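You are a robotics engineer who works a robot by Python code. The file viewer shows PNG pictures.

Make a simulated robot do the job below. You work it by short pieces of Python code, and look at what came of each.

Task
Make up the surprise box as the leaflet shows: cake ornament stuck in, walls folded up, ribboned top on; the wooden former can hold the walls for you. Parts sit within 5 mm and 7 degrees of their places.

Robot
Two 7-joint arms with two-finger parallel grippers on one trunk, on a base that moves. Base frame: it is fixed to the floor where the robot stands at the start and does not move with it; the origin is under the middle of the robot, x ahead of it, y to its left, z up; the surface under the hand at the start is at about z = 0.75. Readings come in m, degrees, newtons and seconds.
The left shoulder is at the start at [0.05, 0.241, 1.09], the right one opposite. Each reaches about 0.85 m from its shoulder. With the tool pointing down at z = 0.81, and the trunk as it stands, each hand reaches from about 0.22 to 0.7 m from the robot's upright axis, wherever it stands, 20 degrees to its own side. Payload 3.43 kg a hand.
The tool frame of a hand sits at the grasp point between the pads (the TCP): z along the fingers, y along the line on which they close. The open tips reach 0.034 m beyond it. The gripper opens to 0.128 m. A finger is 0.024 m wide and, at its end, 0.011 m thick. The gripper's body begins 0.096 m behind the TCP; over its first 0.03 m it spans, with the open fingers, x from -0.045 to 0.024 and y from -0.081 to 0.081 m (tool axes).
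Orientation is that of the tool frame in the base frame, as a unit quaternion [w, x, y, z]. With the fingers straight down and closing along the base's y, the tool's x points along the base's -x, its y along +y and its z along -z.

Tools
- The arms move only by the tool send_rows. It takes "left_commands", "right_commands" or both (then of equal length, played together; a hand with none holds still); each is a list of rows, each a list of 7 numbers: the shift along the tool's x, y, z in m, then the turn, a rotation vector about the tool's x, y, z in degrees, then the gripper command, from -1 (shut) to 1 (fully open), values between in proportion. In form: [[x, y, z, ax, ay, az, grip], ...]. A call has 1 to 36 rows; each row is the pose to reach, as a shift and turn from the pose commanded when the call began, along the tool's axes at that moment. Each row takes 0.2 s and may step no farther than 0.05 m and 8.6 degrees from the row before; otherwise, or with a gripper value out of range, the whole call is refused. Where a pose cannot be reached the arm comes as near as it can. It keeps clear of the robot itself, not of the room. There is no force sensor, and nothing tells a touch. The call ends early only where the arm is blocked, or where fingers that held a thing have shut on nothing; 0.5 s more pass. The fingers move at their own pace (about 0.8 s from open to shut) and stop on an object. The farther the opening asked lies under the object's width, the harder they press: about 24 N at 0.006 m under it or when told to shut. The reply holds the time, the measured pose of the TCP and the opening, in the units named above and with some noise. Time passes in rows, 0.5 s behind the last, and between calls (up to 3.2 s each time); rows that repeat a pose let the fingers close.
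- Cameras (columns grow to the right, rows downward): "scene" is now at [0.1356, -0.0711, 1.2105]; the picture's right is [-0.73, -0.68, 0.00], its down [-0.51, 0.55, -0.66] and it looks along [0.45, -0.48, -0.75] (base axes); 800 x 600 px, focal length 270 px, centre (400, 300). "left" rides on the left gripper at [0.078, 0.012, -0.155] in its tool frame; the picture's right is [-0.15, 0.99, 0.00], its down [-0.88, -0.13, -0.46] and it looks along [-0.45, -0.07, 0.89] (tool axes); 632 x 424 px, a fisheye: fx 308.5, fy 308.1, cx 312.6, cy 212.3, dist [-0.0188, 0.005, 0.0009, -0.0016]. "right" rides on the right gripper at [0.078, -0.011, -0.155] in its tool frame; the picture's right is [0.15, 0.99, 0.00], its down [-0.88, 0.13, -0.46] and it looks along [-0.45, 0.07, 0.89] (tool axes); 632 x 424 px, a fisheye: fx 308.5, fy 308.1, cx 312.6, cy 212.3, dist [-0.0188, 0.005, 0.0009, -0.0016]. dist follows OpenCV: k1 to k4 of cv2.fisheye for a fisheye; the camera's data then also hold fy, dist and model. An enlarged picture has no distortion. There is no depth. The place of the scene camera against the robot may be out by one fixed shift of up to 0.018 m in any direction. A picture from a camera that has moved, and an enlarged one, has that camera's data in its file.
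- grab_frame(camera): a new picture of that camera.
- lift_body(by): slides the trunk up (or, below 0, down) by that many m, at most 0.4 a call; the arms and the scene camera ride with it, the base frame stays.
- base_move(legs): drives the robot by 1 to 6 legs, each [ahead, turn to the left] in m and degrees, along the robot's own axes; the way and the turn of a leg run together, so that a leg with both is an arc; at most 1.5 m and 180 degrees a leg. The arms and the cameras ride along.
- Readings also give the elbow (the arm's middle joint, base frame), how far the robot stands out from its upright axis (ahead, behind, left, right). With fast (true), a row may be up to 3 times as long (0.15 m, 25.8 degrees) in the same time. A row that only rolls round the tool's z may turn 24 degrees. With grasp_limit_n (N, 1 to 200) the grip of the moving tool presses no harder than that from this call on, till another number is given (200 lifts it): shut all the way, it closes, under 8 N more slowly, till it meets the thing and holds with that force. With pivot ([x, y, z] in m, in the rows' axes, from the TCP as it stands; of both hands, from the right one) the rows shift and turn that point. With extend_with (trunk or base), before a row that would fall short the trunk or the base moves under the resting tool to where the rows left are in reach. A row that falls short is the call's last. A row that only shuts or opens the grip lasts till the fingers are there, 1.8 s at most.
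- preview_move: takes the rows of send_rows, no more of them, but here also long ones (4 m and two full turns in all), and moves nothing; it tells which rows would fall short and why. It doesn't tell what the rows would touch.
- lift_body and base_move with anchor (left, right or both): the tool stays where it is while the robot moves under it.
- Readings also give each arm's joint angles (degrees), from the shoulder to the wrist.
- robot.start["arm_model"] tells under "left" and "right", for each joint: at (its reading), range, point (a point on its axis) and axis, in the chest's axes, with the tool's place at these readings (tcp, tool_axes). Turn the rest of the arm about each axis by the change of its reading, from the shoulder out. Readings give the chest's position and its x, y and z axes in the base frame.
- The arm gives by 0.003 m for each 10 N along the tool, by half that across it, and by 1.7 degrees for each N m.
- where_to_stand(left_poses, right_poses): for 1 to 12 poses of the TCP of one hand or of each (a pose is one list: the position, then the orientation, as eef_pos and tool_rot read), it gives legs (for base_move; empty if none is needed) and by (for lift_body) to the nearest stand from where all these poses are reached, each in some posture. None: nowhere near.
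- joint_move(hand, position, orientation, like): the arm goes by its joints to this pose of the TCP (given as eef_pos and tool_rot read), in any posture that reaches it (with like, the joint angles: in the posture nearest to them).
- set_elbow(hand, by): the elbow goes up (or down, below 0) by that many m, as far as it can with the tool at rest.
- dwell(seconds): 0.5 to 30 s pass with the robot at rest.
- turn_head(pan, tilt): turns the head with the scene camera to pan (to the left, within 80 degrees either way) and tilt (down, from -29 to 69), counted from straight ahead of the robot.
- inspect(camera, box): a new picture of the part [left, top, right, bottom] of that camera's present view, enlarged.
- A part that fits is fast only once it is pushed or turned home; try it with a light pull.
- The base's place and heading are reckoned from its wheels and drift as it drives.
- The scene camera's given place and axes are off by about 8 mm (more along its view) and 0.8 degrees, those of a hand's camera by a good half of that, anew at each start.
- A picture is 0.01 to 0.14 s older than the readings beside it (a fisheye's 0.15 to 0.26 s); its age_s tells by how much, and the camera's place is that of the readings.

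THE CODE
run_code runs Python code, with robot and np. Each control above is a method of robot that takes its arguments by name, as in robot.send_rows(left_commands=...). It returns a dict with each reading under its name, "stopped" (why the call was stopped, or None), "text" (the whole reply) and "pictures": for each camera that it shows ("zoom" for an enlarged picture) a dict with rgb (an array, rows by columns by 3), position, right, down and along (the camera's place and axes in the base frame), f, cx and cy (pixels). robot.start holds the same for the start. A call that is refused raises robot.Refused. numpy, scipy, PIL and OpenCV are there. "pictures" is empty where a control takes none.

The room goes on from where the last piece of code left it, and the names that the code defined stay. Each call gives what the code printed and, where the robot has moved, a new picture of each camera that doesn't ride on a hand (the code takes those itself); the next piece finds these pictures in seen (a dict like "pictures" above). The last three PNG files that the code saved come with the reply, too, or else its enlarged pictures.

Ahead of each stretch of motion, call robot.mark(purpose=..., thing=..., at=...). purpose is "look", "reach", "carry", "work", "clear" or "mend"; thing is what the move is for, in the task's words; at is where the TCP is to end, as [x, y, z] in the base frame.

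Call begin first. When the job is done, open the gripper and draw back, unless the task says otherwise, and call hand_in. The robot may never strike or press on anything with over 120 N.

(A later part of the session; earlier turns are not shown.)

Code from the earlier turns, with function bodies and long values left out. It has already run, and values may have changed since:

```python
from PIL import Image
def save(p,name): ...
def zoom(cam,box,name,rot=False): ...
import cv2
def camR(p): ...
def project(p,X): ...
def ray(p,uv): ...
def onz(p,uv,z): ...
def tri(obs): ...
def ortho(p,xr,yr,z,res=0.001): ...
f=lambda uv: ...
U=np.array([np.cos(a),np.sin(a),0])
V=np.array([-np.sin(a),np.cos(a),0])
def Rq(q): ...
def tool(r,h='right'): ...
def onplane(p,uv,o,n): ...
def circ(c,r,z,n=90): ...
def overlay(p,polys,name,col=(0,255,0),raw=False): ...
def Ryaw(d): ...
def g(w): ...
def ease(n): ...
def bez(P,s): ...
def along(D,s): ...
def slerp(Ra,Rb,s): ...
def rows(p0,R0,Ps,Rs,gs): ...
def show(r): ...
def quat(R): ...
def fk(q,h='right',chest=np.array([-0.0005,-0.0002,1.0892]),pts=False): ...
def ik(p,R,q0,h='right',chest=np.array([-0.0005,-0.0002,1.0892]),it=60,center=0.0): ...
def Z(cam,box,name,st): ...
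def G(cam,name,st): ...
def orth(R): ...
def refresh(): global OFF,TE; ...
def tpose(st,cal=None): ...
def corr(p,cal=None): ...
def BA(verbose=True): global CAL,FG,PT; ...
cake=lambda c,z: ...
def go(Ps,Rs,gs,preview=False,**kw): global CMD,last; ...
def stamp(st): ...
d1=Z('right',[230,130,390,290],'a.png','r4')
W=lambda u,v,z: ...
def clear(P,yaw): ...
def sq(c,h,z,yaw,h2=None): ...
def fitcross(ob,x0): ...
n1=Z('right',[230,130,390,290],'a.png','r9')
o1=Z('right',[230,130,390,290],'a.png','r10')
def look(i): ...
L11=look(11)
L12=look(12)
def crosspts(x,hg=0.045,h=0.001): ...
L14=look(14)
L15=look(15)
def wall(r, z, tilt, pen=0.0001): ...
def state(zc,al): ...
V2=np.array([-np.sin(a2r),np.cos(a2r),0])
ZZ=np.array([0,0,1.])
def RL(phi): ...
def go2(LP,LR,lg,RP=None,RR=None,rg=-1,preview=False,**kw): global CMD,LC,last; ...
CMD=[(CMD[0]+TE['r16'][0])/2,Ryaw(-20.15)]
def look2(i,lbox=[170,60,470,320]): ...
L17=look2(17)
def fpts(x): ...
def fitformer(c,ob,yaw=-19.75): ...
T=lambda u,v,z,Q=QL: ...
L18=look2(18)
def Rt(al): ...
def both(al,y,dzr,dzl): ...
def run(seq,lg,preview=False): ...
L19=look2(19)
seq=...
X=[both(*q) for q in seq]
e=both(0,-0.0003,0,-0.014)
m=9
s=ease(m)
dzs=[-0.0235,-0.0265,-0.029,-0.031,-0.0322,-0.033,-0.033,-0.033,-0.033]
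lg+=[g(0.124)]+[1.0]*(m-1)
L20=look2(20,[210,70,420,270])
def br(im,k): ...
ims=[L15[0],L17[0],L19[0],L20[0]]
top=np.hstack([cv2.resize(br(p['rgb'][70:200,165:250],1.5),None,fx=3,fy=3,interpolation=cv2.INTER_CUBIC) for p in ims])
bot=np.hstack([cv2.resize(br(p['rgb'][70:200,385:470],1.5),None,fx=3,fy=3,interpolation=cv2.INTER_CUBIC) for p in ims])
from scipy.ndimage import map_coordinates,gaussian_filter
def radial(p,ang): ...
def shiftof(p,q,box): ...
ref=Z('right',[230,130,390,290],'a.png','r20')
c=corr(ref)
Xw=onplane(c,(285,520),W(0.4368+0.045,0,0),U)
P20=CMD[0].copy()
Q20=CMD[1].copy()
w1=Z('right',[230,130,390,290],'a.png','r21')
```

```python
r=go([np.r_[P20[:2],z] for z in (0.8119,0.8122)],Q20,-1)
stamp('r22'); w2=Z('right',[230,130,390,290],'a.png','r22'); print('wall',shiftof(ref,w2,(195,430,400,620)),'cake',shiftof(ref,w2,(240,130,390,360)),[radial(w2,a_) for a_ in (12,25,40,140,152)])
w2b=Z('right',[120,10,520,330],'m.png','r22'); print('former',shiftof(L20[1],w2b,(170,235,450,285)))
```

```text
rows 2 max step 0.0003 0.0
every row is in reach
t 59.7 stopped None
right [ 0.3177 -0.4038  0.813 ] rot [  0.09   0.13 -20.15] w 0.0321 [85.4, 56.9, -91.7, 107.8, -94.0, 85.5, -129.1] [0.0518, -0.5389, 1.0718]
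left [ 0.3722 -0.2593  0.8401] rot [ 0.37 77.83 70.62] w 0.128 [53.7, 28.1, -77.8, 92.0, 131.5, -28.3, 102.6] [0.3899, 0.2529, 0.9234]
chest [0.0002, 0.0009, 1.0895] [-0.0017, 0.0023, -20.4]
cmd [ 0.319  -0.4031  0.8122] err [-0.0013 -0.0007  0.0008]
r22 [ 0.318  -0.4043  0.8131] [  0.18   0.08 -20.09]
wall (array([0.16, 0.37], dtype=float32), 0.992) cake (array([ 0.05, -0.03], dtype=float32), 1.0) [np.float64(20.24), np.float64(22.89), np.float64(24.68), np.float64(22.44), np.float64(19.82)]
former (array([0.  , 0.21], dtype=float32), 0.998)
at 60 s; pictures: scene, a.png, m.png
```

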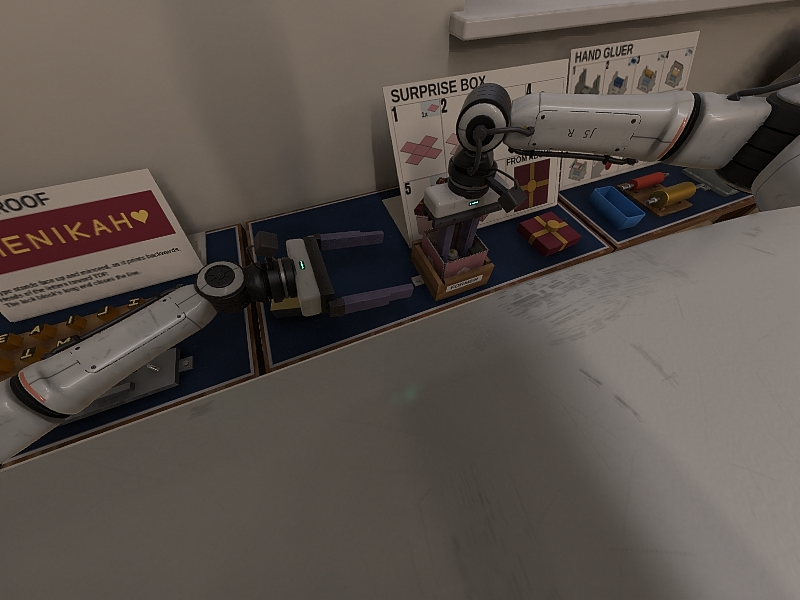

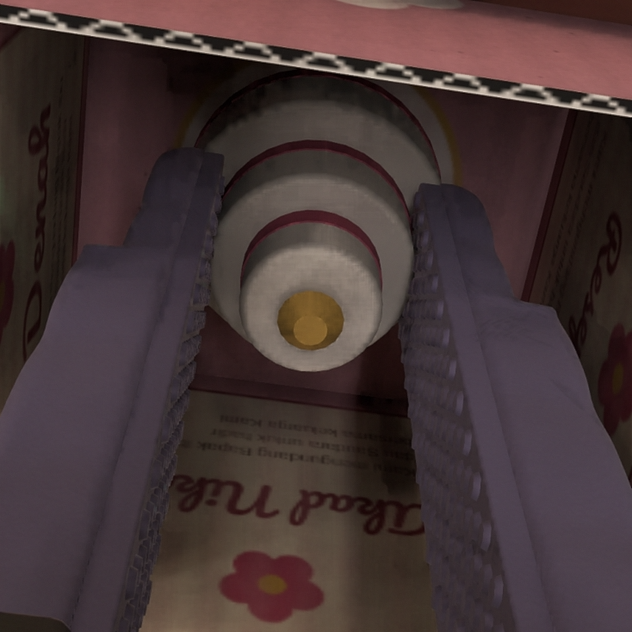

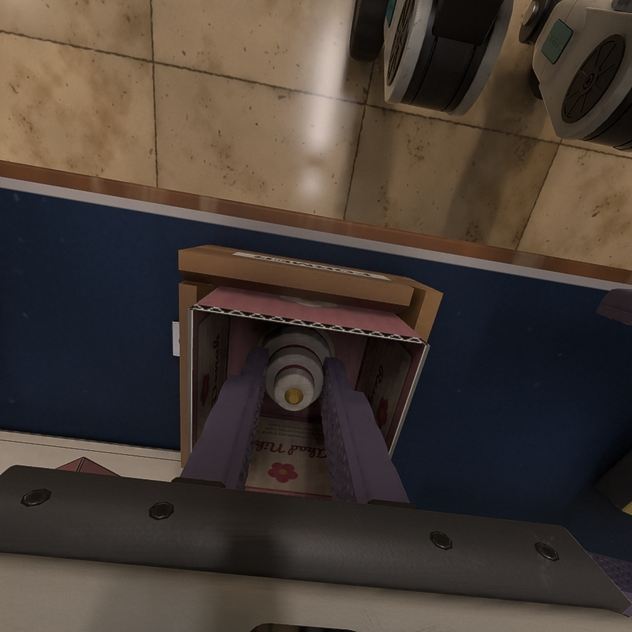

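```python
def side(refs=None):
    l=Z('left',[240,30,380,160],'a.png','l20'); s_=Z('scene',[360,180,530,310],'b.png','s20'); l2=Z('left',[210,70,420,270],'m.png','l20')
    if refs:
        print('scene hand',shiftof(refs[1],s_,(330,90,660,215)),'former',shiftof(refs[1],s_,(380,440,600,530)),'box',shiftof(refs[1],s_,(470,335,590,420)))
        print('left hand',shiftof(refs[2],l2,(205,0,330,45)),'former',shiftof(refs[2],l2,(280,440,400,530)),'box',shiftof(refs[2],l2,(345,195,460,260)))
    return l,s_,l2
sd22=side((None,L20[3],L20[2]))
c=corr(L20[3]); X=W(0.413,-0.27,0.915); print('scene px/mm',project(c,X+[0,0,0.001])-project(c,X))
c=corr(L20[2]); X=W(0.437,-0.237,0.90); print('left px/mm',project(c,X+[0,0,0.001])-project(c,X))
```

```text
scene hand (array([ 1.43, -1.92], dtype=float32), 0.995) former (array([ 0.26, -0.14], dtype=float32), 0.999) box (array([ 0.37, -0.35], dtype=float32), 0.989)
left hand (array([ 0.45, -0.32], dtype=float32), 0.98) former (array([0.71, 0.41], dtype=float32), 0.992) box (array([0.7 , 0.32], dtype=float32), 0.988)
scene px/mm [ 0.6181 -2.2974]
left px/mm [-0.5976 -3.9902]
at 60 s; pictures: a.png, b.png, m.png
```

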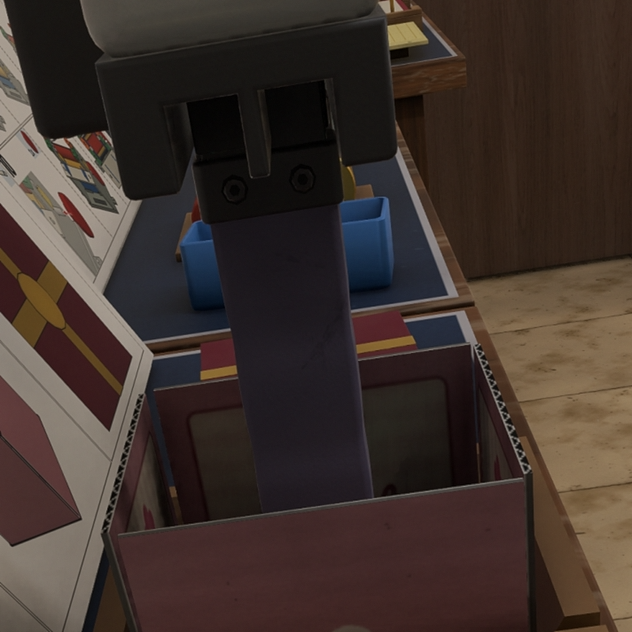

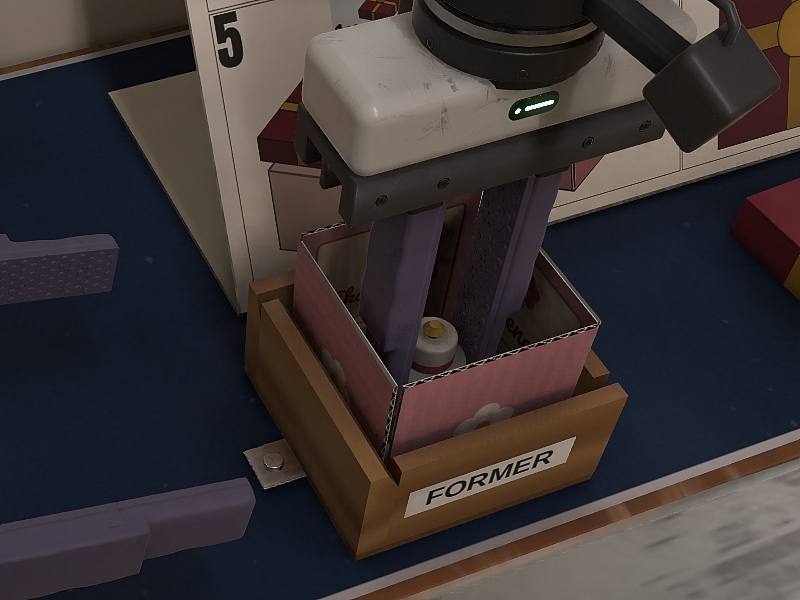

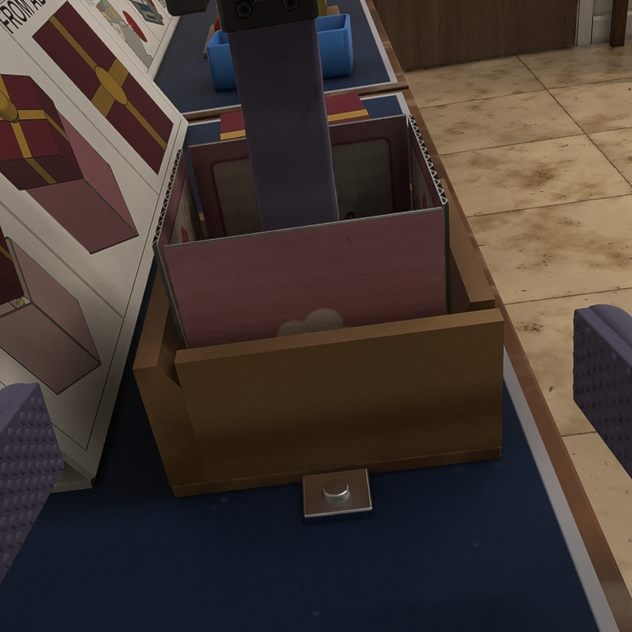

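```python
r=go([np.r_[P20[:2],z] for z in (0.8126,0.8130)],Q20,-1)
stamp('r23'); w3=Z('right',[230,130,390,290],'c.png','r23'); print('wall',shiftof(w2,w3,(195,430,400,620)),'near edge',shiftof(w2,w3,(100,10,560,110)),'cake',shiftof(w2,w3,(240,130,390,360)),[radial(w3,a_) for a_ in (12,25,40,140,152)])
sd23=side(sd22); print('left hand hi',shiftof(sd22[0],sd23[0],(100,60,380,230)))
save(w3,'c.png')
```

```text
rows 2 max step 0.0004 0.0
every row is in reach
t 60.2 stopped None
right [ 0.3179 -0.4047  0.8138] rot [  0.09   0.13 -20.04] w 0.0321 [85.5, 56.9, -91.6, 107.9, -93.9, 85.6, -129.1] [0.0518, -0.5389, 1.0718]
left [ 0.3722 -0.2593  0.84  ] rot [ 0.37 77.83 70.62] w 0.128 [53.7, 28.1, -77.8, 92.0, 131.5, -28.3, 102.6] [0.3899, 0.2529, 0.9234]
chest [0.0002, 0.0009, 1.0895] [-0.0017, 0.0023, -20.4]
cmd [ 0.319  -0.4031  0.813 ] err [-0.0011 -0.0016  0.0008]
r23 [ 0.3181 -0.4047  0.8139] [  0.06   0.06 -20.05]
wall (array([ 0.51, -2.92], dtype=float32), 0.998) near edge (array([ 0.54, -2.34], dtype=float32), 0.995) cake (array([-0.01,  0.01], dtype=float32), 1.0) [np.float64(20.21), np.float64(23.16), np.float64(25.53), np.float64(22.92), np.float64(19.83)]
scene hand (array([ 0.58, -2.61], dtype=float32), 0.988) former (array([0.01, 0.04], dtype=float32), 1.0) box (array([0.06, 0.02], dtype=float32), 0.999)
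left hand (array([-0.24, -0.85], dtype=float32), 0.976) former (array([-0.07, -0.33], dtype=float32), 0.995) box (array([-0.06, -0.62], dtype=float32), 0.998)
left hand hi (array([-0.53, -1.97], dtype=float32), 0.957)
at 60 s; pictures: scene, b.png, m.png, c.png
```

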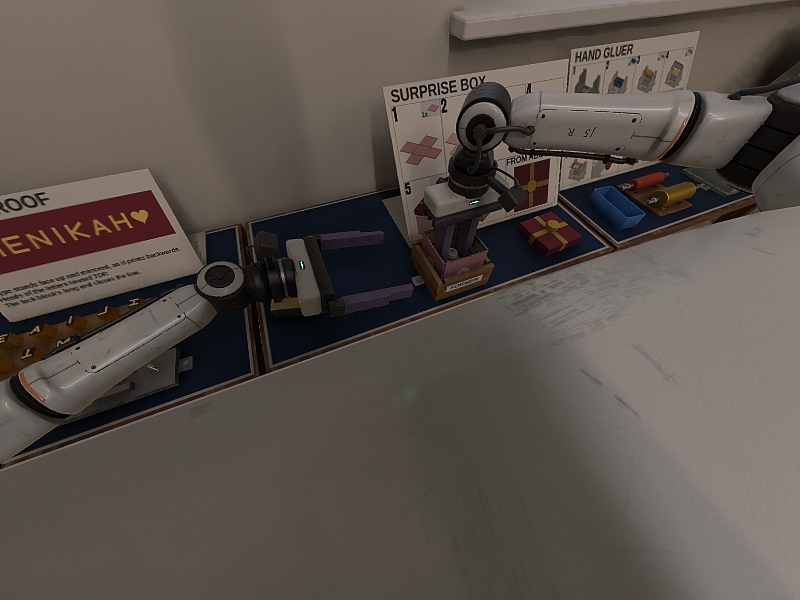

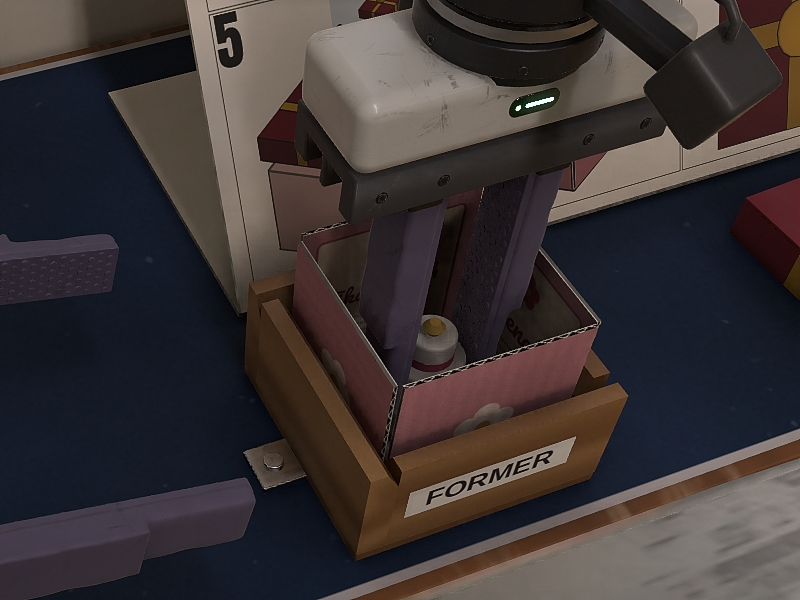

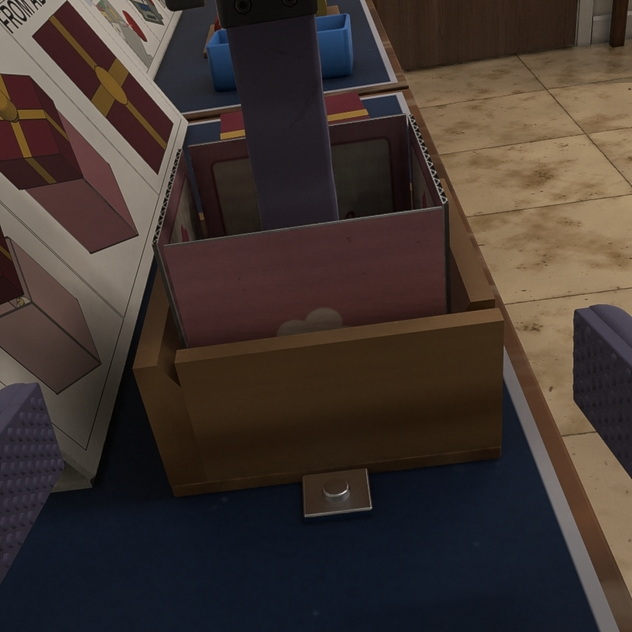

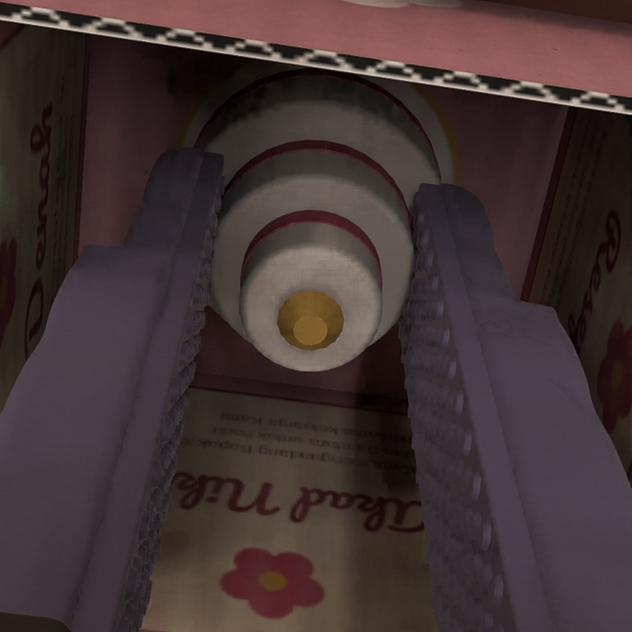

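```python
xy=(P20-0.0008*U)[:2]
robot.mark(purpose='mend',thing='cake ornament, lifted clear and pressed home again',at=[float(xy[0]),float(xy[1]),0.8115])
zs=(0.819,0.829,0.837,0.836,0.829,0.821,0.815,0.812,0.809,0.8065,0.8045,0.8045,0.8045,0.8045,0.8045,0.8045)
r=go([np.r_[xy,z] for z in zs],Q20,-1)
stamp('r24'); ref=Z('right',[230,130,390,290],'c.png','r24'); print([float(radial(ref,a_)) for a_ in (12,25,40,140,152)]); sd24=side()
robot.mark(purpose='work',thing='cake ornament, light pull to check that it sticks',at=[float(xy[0]),float(xy[1]),0.8122])
r=go([np.r_[xy,z] for z in (0.806,0.8085,0.8105,0.8116,0.8122)],Q20,-1)
stamp('r25'); w4=Z('right',[230,130,390,290],'c.png','r25')
print('wall',shiftof(ref,w4,(195,430,400,620)),'near edge',shiftof(ref,w4,(100,10,560,110)),'cake',shiftof(ref,w4,(240,130,390,360)),[float(radial(w4,a_)) for a_ in (12,25,40,140,152)])
sd25=side(sd24); save(w4,'c.png')
```

```text
rows 16 max step 0.01 0.0
every row is in reach
t 63.5 stopped None
right [ 0.3162 -0.4041  0.8126] rot [  0.02  -0.11 -20.15] w 0.0321 [85.6, 56.8, -92.4, 107.8, -94.1, 85.0, -129.0] [0.0558, -0.5383, 1.0735]
left [ 0.3715 -0.2589  0.8404] rot [ 0.02 77.89 70.34] w 0.128 [53.5, 28.1, -77.8, 91.8, 131.5, -28.4, 102.3] [0.3898, 0.2475, 0.9245]
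chest [-0.0003, 0.0013, 1.0903] [-0.0017, 0.0023, -20.4]
cmd [ 0.3182 -0.4028  0.8045] err [-0.002  -0.0013  0.0081]
r24 [ 0.3171 -0.404   0.8118] [  0.07   0.09 -20.06]
[17.19, 19.32, 20.29, 21.38, 20.05]
rows 5 max step 0.0025 0.0
every row is in reach
t 64.9 stopped None
right [ 0.3174 -0.4042  0.8132] rot [ -0.02   0.11 -20.04] w 0.0321 [85.8, 56.9, -92.3, 107.9, -93.9, 85.2, -129.0] [0.0511, -0.5397, 1.0733]
left [ 0.3723 -0.2592  0.8402] rot [ 0.22 77.94 70.59] w 0.128 [53.6, 28.1, -77.8, 91.9, 131.5, -28.4, 102.4] [0.3899, 0.2489, 0.927]
chest [0.0005, -0.0, 1.0899] [-0.0017, 0.0023, -20.4]
cmd [ 0.3182 -0.4028  0.8122] err [-0.0008 -0.0014  0.001 ]
r25 [ 0.3174 -0.4045  0.8129] [  0.14   0.06 -20.  ]
wall (array([ 3.6 , -5.98], dtype=float32), 0.992) near edge (array([ 6.34, -8.71], dtype=float32), 0.993) cake (array([ 0.03, -0.08], dtype=float32), 0.998) [20.9, 23.71, 26.18, 22.01, 19.43]
scene hand (array([ 2.53, -4.33], dtype=float32), 0.98) former (array([0.74, 0.31], dtype=float32), 0.998) box (array([0.95, 0.05], dtype=float32), 0.998)
left hand (array([ 0.39, -1.59], dtype=float32), 0.965) former (array([ 2.27, -0.45], dtype=float32), 0.991) box (array([ 2.69, -0.98], dtype=float32), 0.993)
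at 65 s; pictures: scene, b.png, m.png, c.png
```

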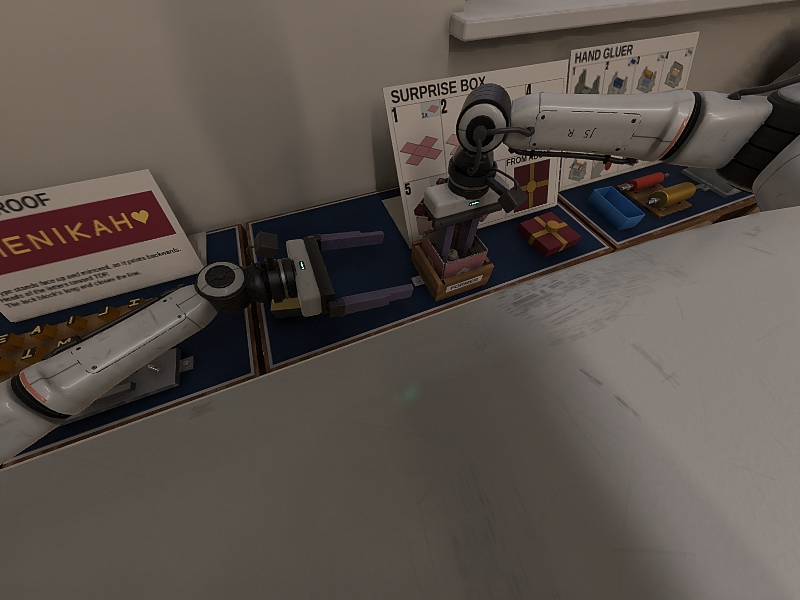

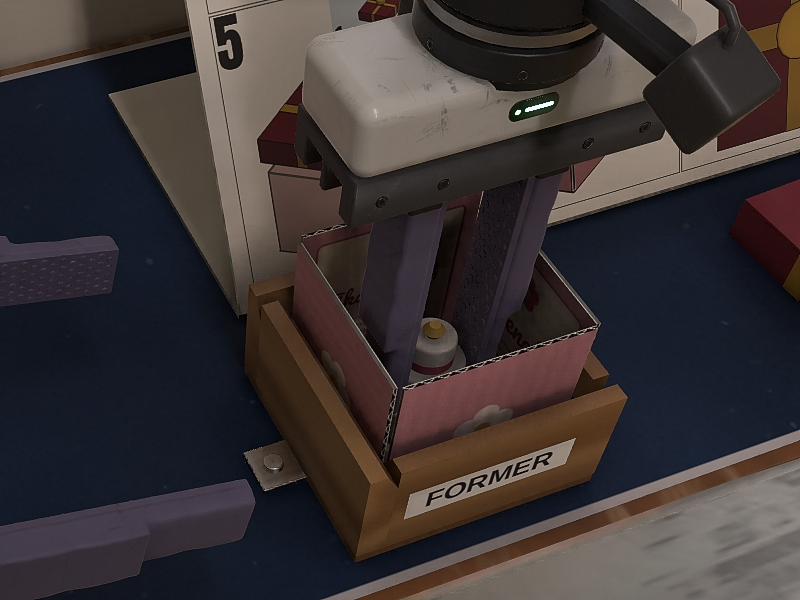

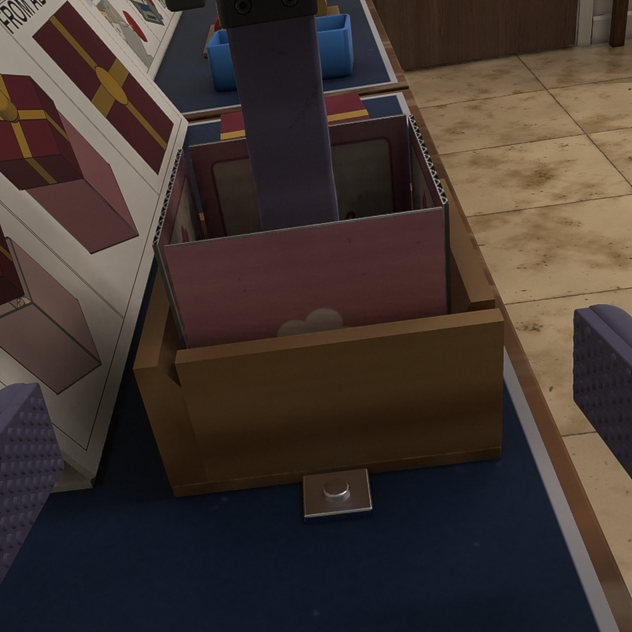

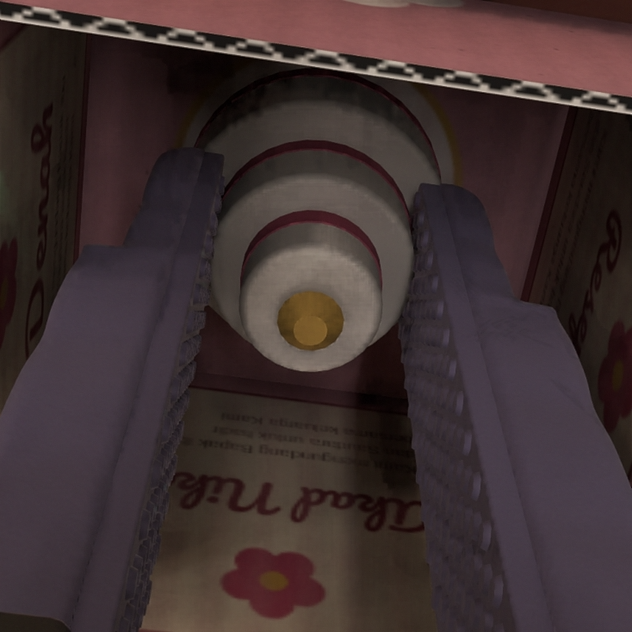

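```python
robot.mark(purpose='mend',thing='cake ornament, lifted clear and pressed home slowly',at=[float(xy[0]),float(xy[1]),0.8115])
zs=(0.818,0.828,0.836,0.836,0.830,0.823,0.818,0.815,0.8135,0.8128,0.8126)
r=go([np.r_[xy,z] for z in zs],Q20,-1)
def rel(i,ref):
    stamp('r%d'%i); w=Z('right',[230,130,390,290],'c.png','r%d'%i); c=corr(w); t=TE['r%d'%i][0]
    pats=[((195,430,400,620),W(0.4368+0.045,0,0),U),((20,5,200,60),W(0,0,0.840),ZZ),((430,55,620,120),W(0,0,0.840),ZZ),((5,90,65,360),W(0,-0.2705-0.045,0),V),((575,200,630,440),W(0,-0.2705+0.045,0),V)]
    A=[];b=[]
    for box,o,n_ in pats:
        X=onplane(c,((box[0]+box[2])/2,(box[1]+box[3])/2),o,n_); J=np.array([project(c,X-0.001*d)-project(c,X) for d in (U,V,ZZ)]).T
        try: sh,cc=shiftof(ref,w,box)
        except Exception as ex: continue
        A.append(J); b.append(sh)
    A=np.vstack(A); b=np.concatenate(b); x=np.linalg.lstsq(A,b,rcond=None)[0]
    print('hand moved u,v,z mm',x.round(2),'res',(A@x-b).round(1),[float(radial(w,a_)) for a_ in (12,25,40,140,152)]); return w
w26=rel(26,ref)
```

```text
rows 11 max step 0.01 0.0
every row is in reach
t 67.2 stopped None
right [ 0.3174 -0.4044  0.8134] rot [  0.09   0.13 -20.15] w 0.0321 [85.4, 57.0, -91.7, 107.9, -94.0, 85.5, -129.0] [0.0478, -0.5395, 1.0718]
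left [ 0.3723 -0.2593  0.84  ] rot [ 0.22 77.94 70.59] w 0.128 [53.5, 28.1, -77.8, 91.9, 131.5, -28.4, 102.4] [0.3899, 0.2489, 0.927]
chest [0.0005, -0.0, 1.0899] [-0.0017, 0.0023, -20.4]
cmd [ 0.3182 -0.4028  0.8126] err [-0.0008 -0.0016  0.0008]
r26 [ 0.3174 -0.4047  0.8131] [  0.14   0.07 -20.02]
hand moved u,v,z mm [-1.53 -1.75  3.78] res [  5.7   3.9  -3.5  -5.7 -10.6  -5.9  10.7   9.6   4.    3.3] [19.52, 22.63, 25.07, 21.83, 18.93]
at 67 s; pictures: scene, c.png
```

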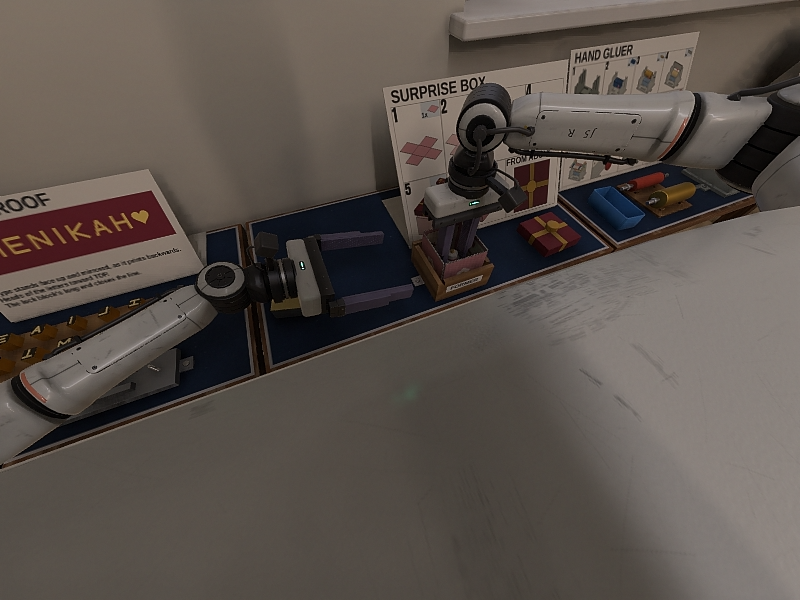

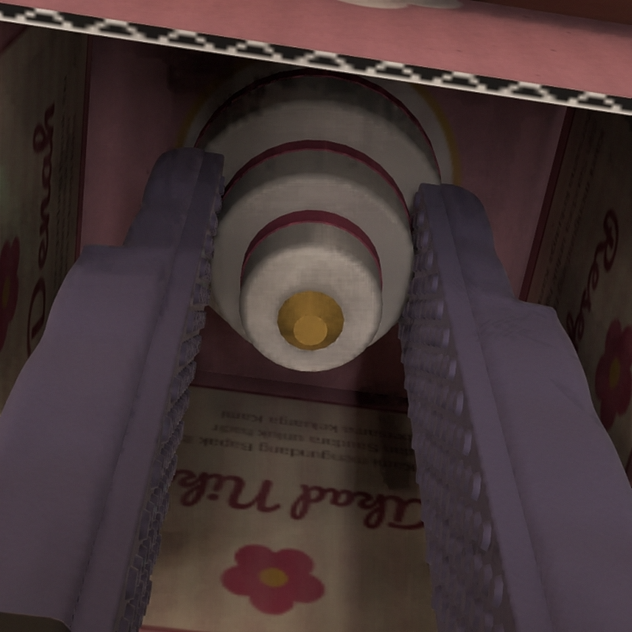

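```python
def shiftof(p,q,box,m=16):
    l,t,r_,b=box
    hp=lambda im:(lambda g_:cv2.GaussianBlur(g_,(0,0),1.2)-cv2.GaussianBlur(g_,(0,0),7))(np.log(cv2.cvtColor(im,cv2.COLOR_RGB2GRAY).astype(np.float32)+10))
    A=hp(p['rgb'])[t:b,l:r_]; B=cv2.copyMakeBorder(hp(q['rgb']),m,m,m,m,cv2.BORDER_CONSTANT,value=0)[t:b+2*m,l:r_+2*m]
    S=cv2.matchTemplate(B,A,cv2.TM_CCOEFF_NORMED); j,i=np.unravel_index(S.argmax(),S.shape)
    M=np.array([[1,0,i],[0,1,j]],np.float32); cc,M=cv2.findTransformECC(A,B,M,cv2.MOTION_TRANSLATION,(3,100,1e-6),None,1)
    return (M[:,2]-m).round(2),round(cc,3)
def relp(w,ref):
    c=corr(w)
    pats=[((200,440,395,615),W(0.4368+0.045,0,0),U),((40,15,200,60),W(0,0,0.840),ZZ),((440,65,610,115),W(0,0,0.840),ZZ),((22,95,58,290),W(0,-0.2705-0.045,0),V),((590,205,622,310),W(0,-0.2705+0.045,0),V)]
    A=[];b=[]
    for box,o,n_ in pats:
        X=onplane(c,((box[0]+box[2])/2,(box[1]+box[3])/2),o,n_); J=np.array([project(c,X-0.001*d)-project(c,X) for d in (U,V,ZZ)]).T
        try: sh,cc=shiftof(ref,w,box)
        except Exception as ex: continue
        A.append(J); b.append(sh)
    A=np.vstack(A); b=np.concatenate(b); x=np.linalg.lstsq(A,b,rcond=None)[0]
    print('hand moved u,v,z mm',x.round(2),'res',(A@x-b).round(1),[float(radial(w,a_)) for a_ in (12,25,40,140,152)])
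def rel(i,ref):
    stamp('r%d'%i); w=Z('right',[230,130,390,290],'c.png','r%d'%i); relp(w,ref); return w
for w in (w1,w2,w3,ref,w4,w26): relp(w,L20[0])
print('vs r24'); relp(w4,ref); relp(w26,ref)
zs=(0.812,0.8114,0.8107,0.8098,0.8087,0.8076,0.807,0.807,0.807,0.807,0.807,0.807)
r=go([np.r_[xy,z] for z in zs],Q20,-1)
w27=rel(27,w26)
```

```text
hand moved u,v,z mm [ 0.05 -0.02 -0.01] res [ 0.1 -0.1 -0.1  0.1  0.   0.1 -0.  -0.1  0.1 -0.1] [20.45, 23.23, 25.12, 22.82, 20.13]
hand moved u,v,z mm [-0.02 -0.06 -0.01] res [ 0.1 -0.2 -0.3  0.1 -0.   0.2  0.1 -0.2  0.3 -0.1] [20.24, 22.89, 24.68, 22.44, 19.82]
hand moved u,v,z mm [ 0.02 -0.12  0.83] res [ 0.1 -0.5 -0.5  0.2  0.   0.5  0.  -0.5  0.5 -0. ] [20.21, 23.16, 25.53, 22.92, 19.83]
hand moved u,v,z mm [-0.77  0.31  0.03] res [-0.1 -0.1 -0.1  0.1  0.   0.2 -0.1 -0.2  0.1 -0.1] [17.19, 19.32, 20.29, 21.38, 20.05]
hand moved u,v,z mm [ 0.06 -0.24  0.81] res [ 0.2 -0.5 -0.5  0.1 -0.   0.5  0.1 -0.5  0.5  0. ] [20.9, 23.71, 26.18, 22.01, 19.43]
hand moved u,v,z mm [-0.4  -0.21  2.2 ] res [ 0.2 -0.5 -0.5  0.2 -0.   0.5  0.  -0.5  0.6 -0. ] [19.52, 22.63, 25.07, 21.83, 18.93]
vs r24
hand moved u,v,z mm [ 0.84 -0.55  0.78] res [ 0.3 -0.4 -0.5  0.1 -0.1  0.3  0.2 -0.4  0.4  0.2] [20.9, 23.71, 26.18, 22.01, 19.43]
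hand moved u,v,z mm [ 0.38 -0.52  2.17] res [ 0.3 -0.5 -0.5  0.1 -0.   0.4  0.1 -0.5  0.5  0.1] [19.52, 22.63, 25.07, 21.83, 18.93]
rows 12 max step 0.0011 0.0
every row is in reach
t 69.7 stopped None
right [ 0.3166 -0.4036  0.813 ] rot [  0.     0.   -20.15] w 0.0321 [85.1, 56.9, -91.8, 107.9, -94.3, 85.3, -128.9] [0.0499, -0.5416, 1.0752]
left [ 0.3718 -0.259   0.8402] rot [ 0.22 77.94 70.59] w 0.128 [53.5, 28.1, -77.8, 91.9, 131.5, -28.4, 102.3] [0.3888, 0.2499, 0.9267]
chest [0.0, 0.0004, 1.09] [-0.0017, 0.0023, -20.4]
cmd [ 0.3182 -0.4028  0.807 ] err [-0.0016 -0.0008  0.006 ]
r27 [ 0.3166 -0.4036  0.8127] [  0.02  -0.09 -20.  ]
hand moved u,v,z mm [-0.62  0.45 -2.22] res [-0.3  0.4  0.5 -0.3  0.  -0.4  0.   0.4 -0.4  0.2] [17.06, 18.84, 19.45, 20.2, 19.14]
at 70 s; pictures: scene, c.png
```

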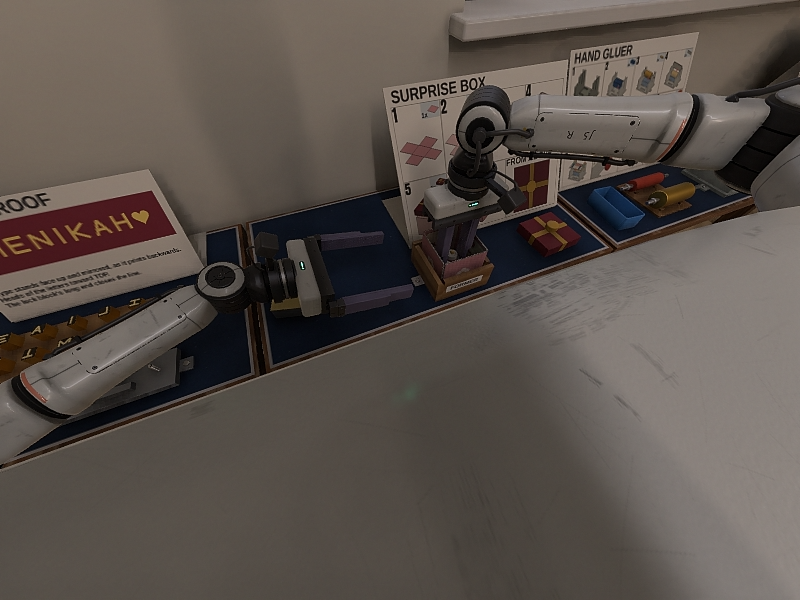

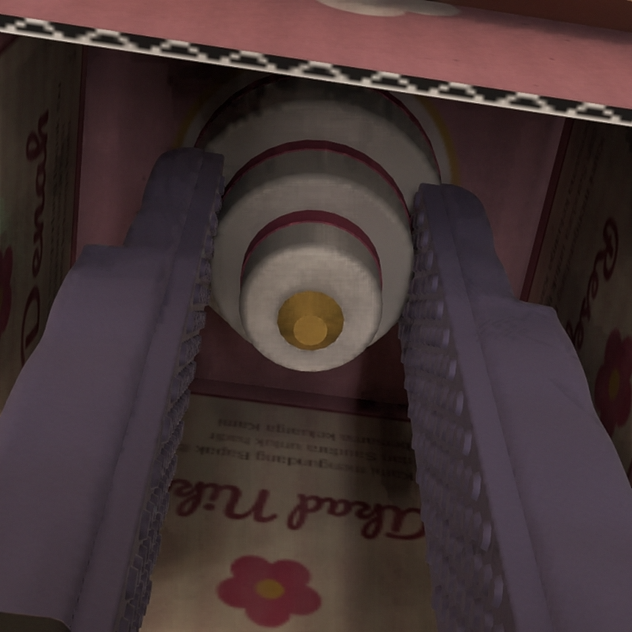

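```python
def relx(w,ref):
    c=corr(w)
    pats=[((200,440,395,615),W(0.4368+0.045,0,0),U),((40,15,200,60),W(0,0,0.840),ZZ),((440,65,610,115),W(0,0,0.840),ZZ),((22,95,58,290),W(0,-0.2705-0.045,0),V),((590,205,622,310),W(0,-0.2705+0.045,0),V)]
    A=[];b=[]
    for box,o,n_ in pats:
        X=onplane(c,((box[0]+box[2])/2,(box[1]+box[3])/2),o,n_); J=np.array([project(c,X-0.001*d)-project(c,X) for d in (U,V,ZZ)]).T
        A.append(J); b.append(shiftof(ref,w,box)[0])
    return np.linalg.lstsq(np.vstack(A),np.concatenate(b),rcond=None)[0]
sd27=side()
robot.mark(purpose='work',thing='cake ornament, light pull to check that it sticks',at=[float(xy[0]),float(xy[1]),0.8128])
WS=[]
for i,zs in enumerate([(0.8078,0.809,0.810,0.8108),(0.8113,),(0.8117,),(0.8121,),(0.8125,),(0.8129,)]):
    r=go([np.r_[xy,z] for z in zs],Q20,-1)
    stamp('r%d'%(28+i)); w=Z('right',[230,130,390,290],'c.png','r%d'%(28+i)); WS.append(w); x=relx(w,w27)
    print('>>> cmd',zs[-1],'moved',x.round(2),[float(radial(w,a_)) for a_ in (12,25,40,140,152)])
    if abs(x[2])>0.15: break
sdx=side(sd27)
```

```text
rows 4 max step 0.0012 0.0
every row is in reach
t 70.6 stopped None
right [ 0.3167 -0.4036  0.8129] rot [ -0.11  -0.02 -20.04] w 0.0321 [85.1, 56.9, -91.7, 108.0, -94.3, 85.3, -128.9] [0.0499, -0.5416, 1.0752]
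left [ 0.3722 -0.2593  0.84  ] rot [ 0.22 77.94 70.59] w 0.128 [53.5, 28.1, -77.8, 91.9, 131.5, -28.4, 102.4] [0.3893, 0.2524, 0.9273]
chest [0.0005, -0.0, 1.0899] [-0.0017, 0.0023, -20.4]
cmd [ 0.3182 -0.4028  0.8108] err [-0.0015 -0.0008  0.0021]
r28 [ 0.3168 -0.4036  0.8126] [  0.03  -0.11 -19.98]
>>> cmd 0.8108 moved [ 0.33 -0.12 -0.21] [17.56, 19.44, 20.18, 20.68, 19.01]
scene hand (array([ 0.36, -0.55], dtype=float32), 0.994) former (array([0.41, 0.11], dtype=float32), 0.998) box (array([0.42, 0.01], dtype=float32), 0.994)
left hand (array([-0.66, -0.22], dtype=float32), 0.969) former (array([ 0.43, -0.36], dtype=float32), 0.994) box (array([ 0.57, -0.41], dtype=float32), 0.995)
at 71 s; pictures: scene, a.png, b.png, m.png
```

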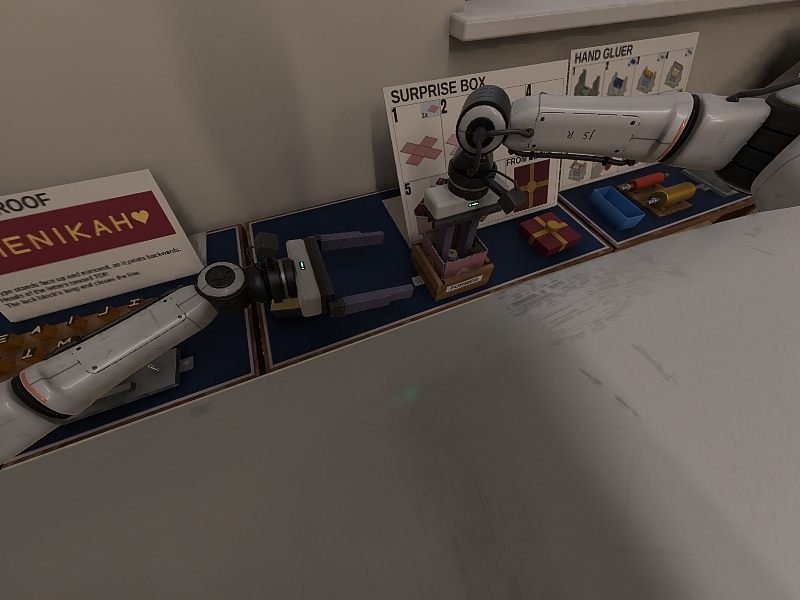

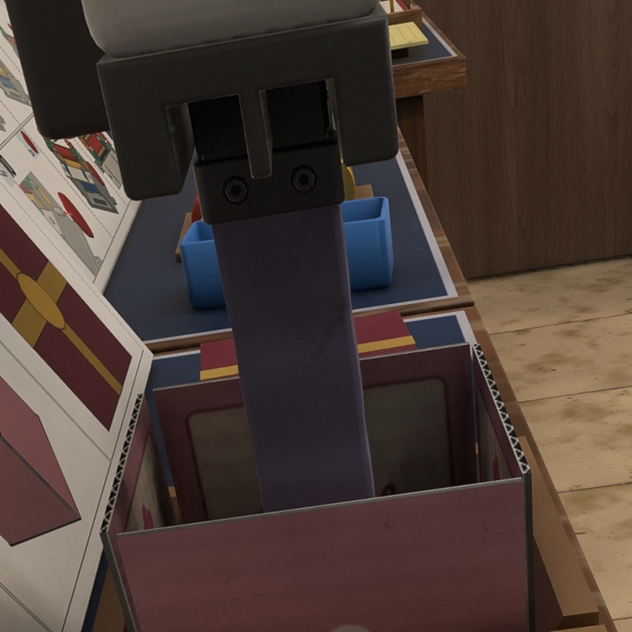

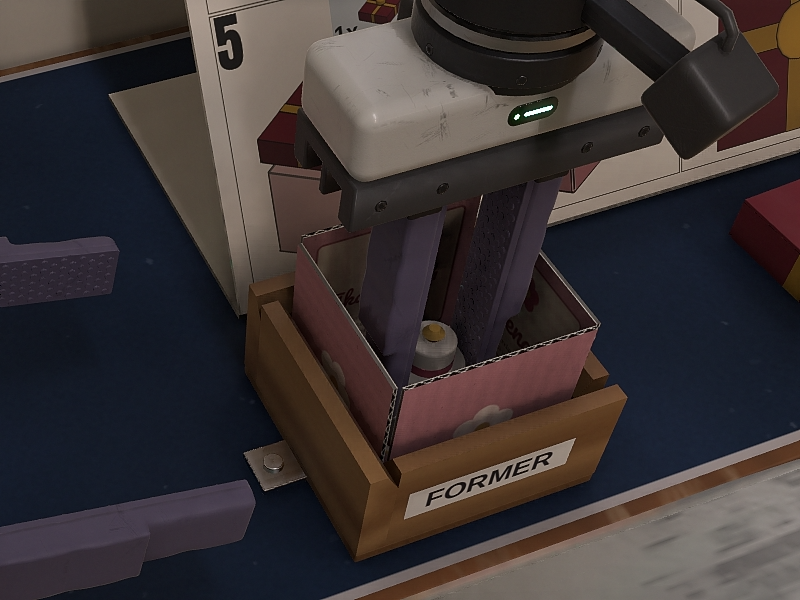

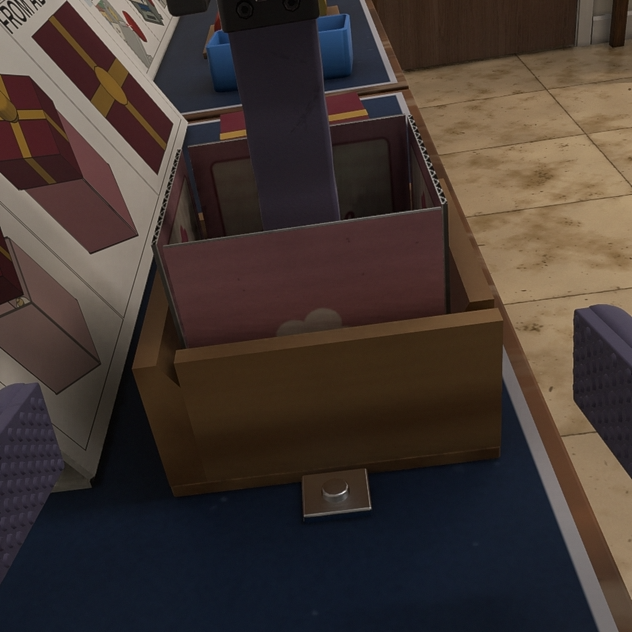

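```python
w28=WS[0]
for i,zs in enumerate([(0.8114,),(0.8119,),(0.8123,),(0.8127,)]):
    r=go([np.r_[xy,z] for z in zs],Q20,-1)
    stamp('r%d'%(29+i)); w=Z('right',[230,130,390,290],'c.png','r%d'%(29+i)); WS.append(w); x=relx(w,w28)
    print('>>> cmd',zs[-1],'moved',x.round(2),[float(radial(w,a_)) for a_ in (12,25,40,140,152)])
    sdy=side(sdx)
    if x[2]>0.25 or np.hypot(x[0],x[1])>0.5: break
save(w,'c.png')
```

```text
rows 1 max step 0.0006 0.0
every row is in reach
t 70.9 stopped None
right [ 0.3167 -0.4037  0.813 ] rot [ -0.11  -0.02 -20.04] w 0.0321 [85.1, 56.9, -91.7, 108.0, -94.3, 85.3, -128.9] [0.0499, -0.5416, 1.0752]
left [ 0.3723 -0.2592  0.8401] rot [ 0.22 77.94 70.59] w 0.128 [53.5, 28.1, -77.8, 91.9, 131.5, -28.4, 102.4] [0.3893, 0.2524, 0.9273]
chest [0.0005, 0.0001, 1.0899] [-0.0017, 0.0023, -20.4]
cmd [ 0.3182 -0.4028  0.8114] err [-0.0015 -0.0009  0.0016]
r29 [ 0.3167 -0.4037  0.8127] [  0.05  -0.09 -19.98]
>>> cmd 0.8114 moved [-0.18  0.09  0.16] [17.49, 19.35, 20.29, 20.8, 19.58]
scene hand (array([0.19, 0.25], dtype=float32), 0.996) former (array([-0.06,  0.07], dtype=float32), 0.999) box (array([-0.02,  0.07], dtype=float32), 0.997)
left hand (array([ 1.61, -0.3 ], dtype=float32), 0.947) former (array([0.6 , 0.04], dtype=float32), 0.995) box (array([0.57, 0.02], dtype=float32), 0.995)
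rows 1 max step 0.0005 0.0
every row is in reach
t 71.4 stopped None
right [ 0.3167 -0.4038  0.8132] rot [ -0.02   0.11 -20.04] w 0.0321 [85.2, 57.0, -91.7, 108.0, -94.1, 85.4, -128.9] [0.0499, -0.5416, 1.0752]
left [ 0.3723 -0.2593  0.84  ] rot [ 0.22 77.94 70.59] w 0.128 [53.5, 28.1, -77.8, 91.9, 131.5, -28.4, 102.4] [0.3893, 0.2524, 0.9273]
chest [0.0005, -0.0, 1.0899] [-0.0017, 0.0023, -20.4]
cmd [ 0.3182 -0.4028  0.8119] err [-0.0015 -0.001   0.0013]
r30 [ 0.3165 -0.404   0.8132] [  0.1    0.16 -20.06]
>>> cmd 0.8119 moved [-0.15  0.06  0.21] [17.45, 19.4, 20.4, 20.98, 19.55]
scene hand (array([ 0.7 , -0.89], dtype=float32), 0.987) former (array([-0.02,  0.04], dtype=float32), 0.999) box (array([ 0.04, -0.08], dtype=float32), 0.993)
left hand (array([ 1.81, -0.63], dtype=float32), 0.927) former (array([ 0.85, -0.1 ], dtype=float32), 0.994) box (array([ 0.86, -0.18], dtype=float32), 0.993)
rows 1 max step 0.0004 0.0
every row is in reach
t 71.7 stopped None
right [ 0.3168 -0.4039  0.8134] rot [  0.11   0.02 -20.15] w 0.0321 [85.2, 57.0, -91.7, 108.0, -94.1, 85.5, -128.9] [0.0499, -0.5416, 1.0752]
left [ 0.3723 -0.2593  0.84  ] rot [ 0.22 77.94 70.59] w 0.128 [53.5, 28.1, -77.8, 91.9, 131.5, -28.4, 102.4] [0.3893, 0.2524, 0.9273]
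chest [0.0005, -0.0, 1.0899] [-0.0017, 0.0023, -20.4]
cmd [ 0.3182 -0.4028  0.8123] err [-0.0014 -0.0011  0.0011]
r31 [ 0.3166 -0.4042  0.8134] [  0.1    0.16 -20.08]
>>> cmd 0.8123 moved [-0.32  0.04  0.97] [16.83, 18.8, 19.76, 20.91, 19.15]
scene hand (array([ 1.08, -2.24], dtype=float32), 0.94) former (array([-0.07,  0.09], dtype=float32), 0.998) box (array([-0.03, -0.05], dtype=float32), 0.993)
left hand (array([ 1.58, -3.95], dtype=float32), 0.776) former (array([ 0.8 , -0.12], dtype=float32), 0.995) box (array([ 0.78, -0.44], dtype=float32), 0.993)
at 72 s; pictures: scene, b.png, m.png, c.png
```

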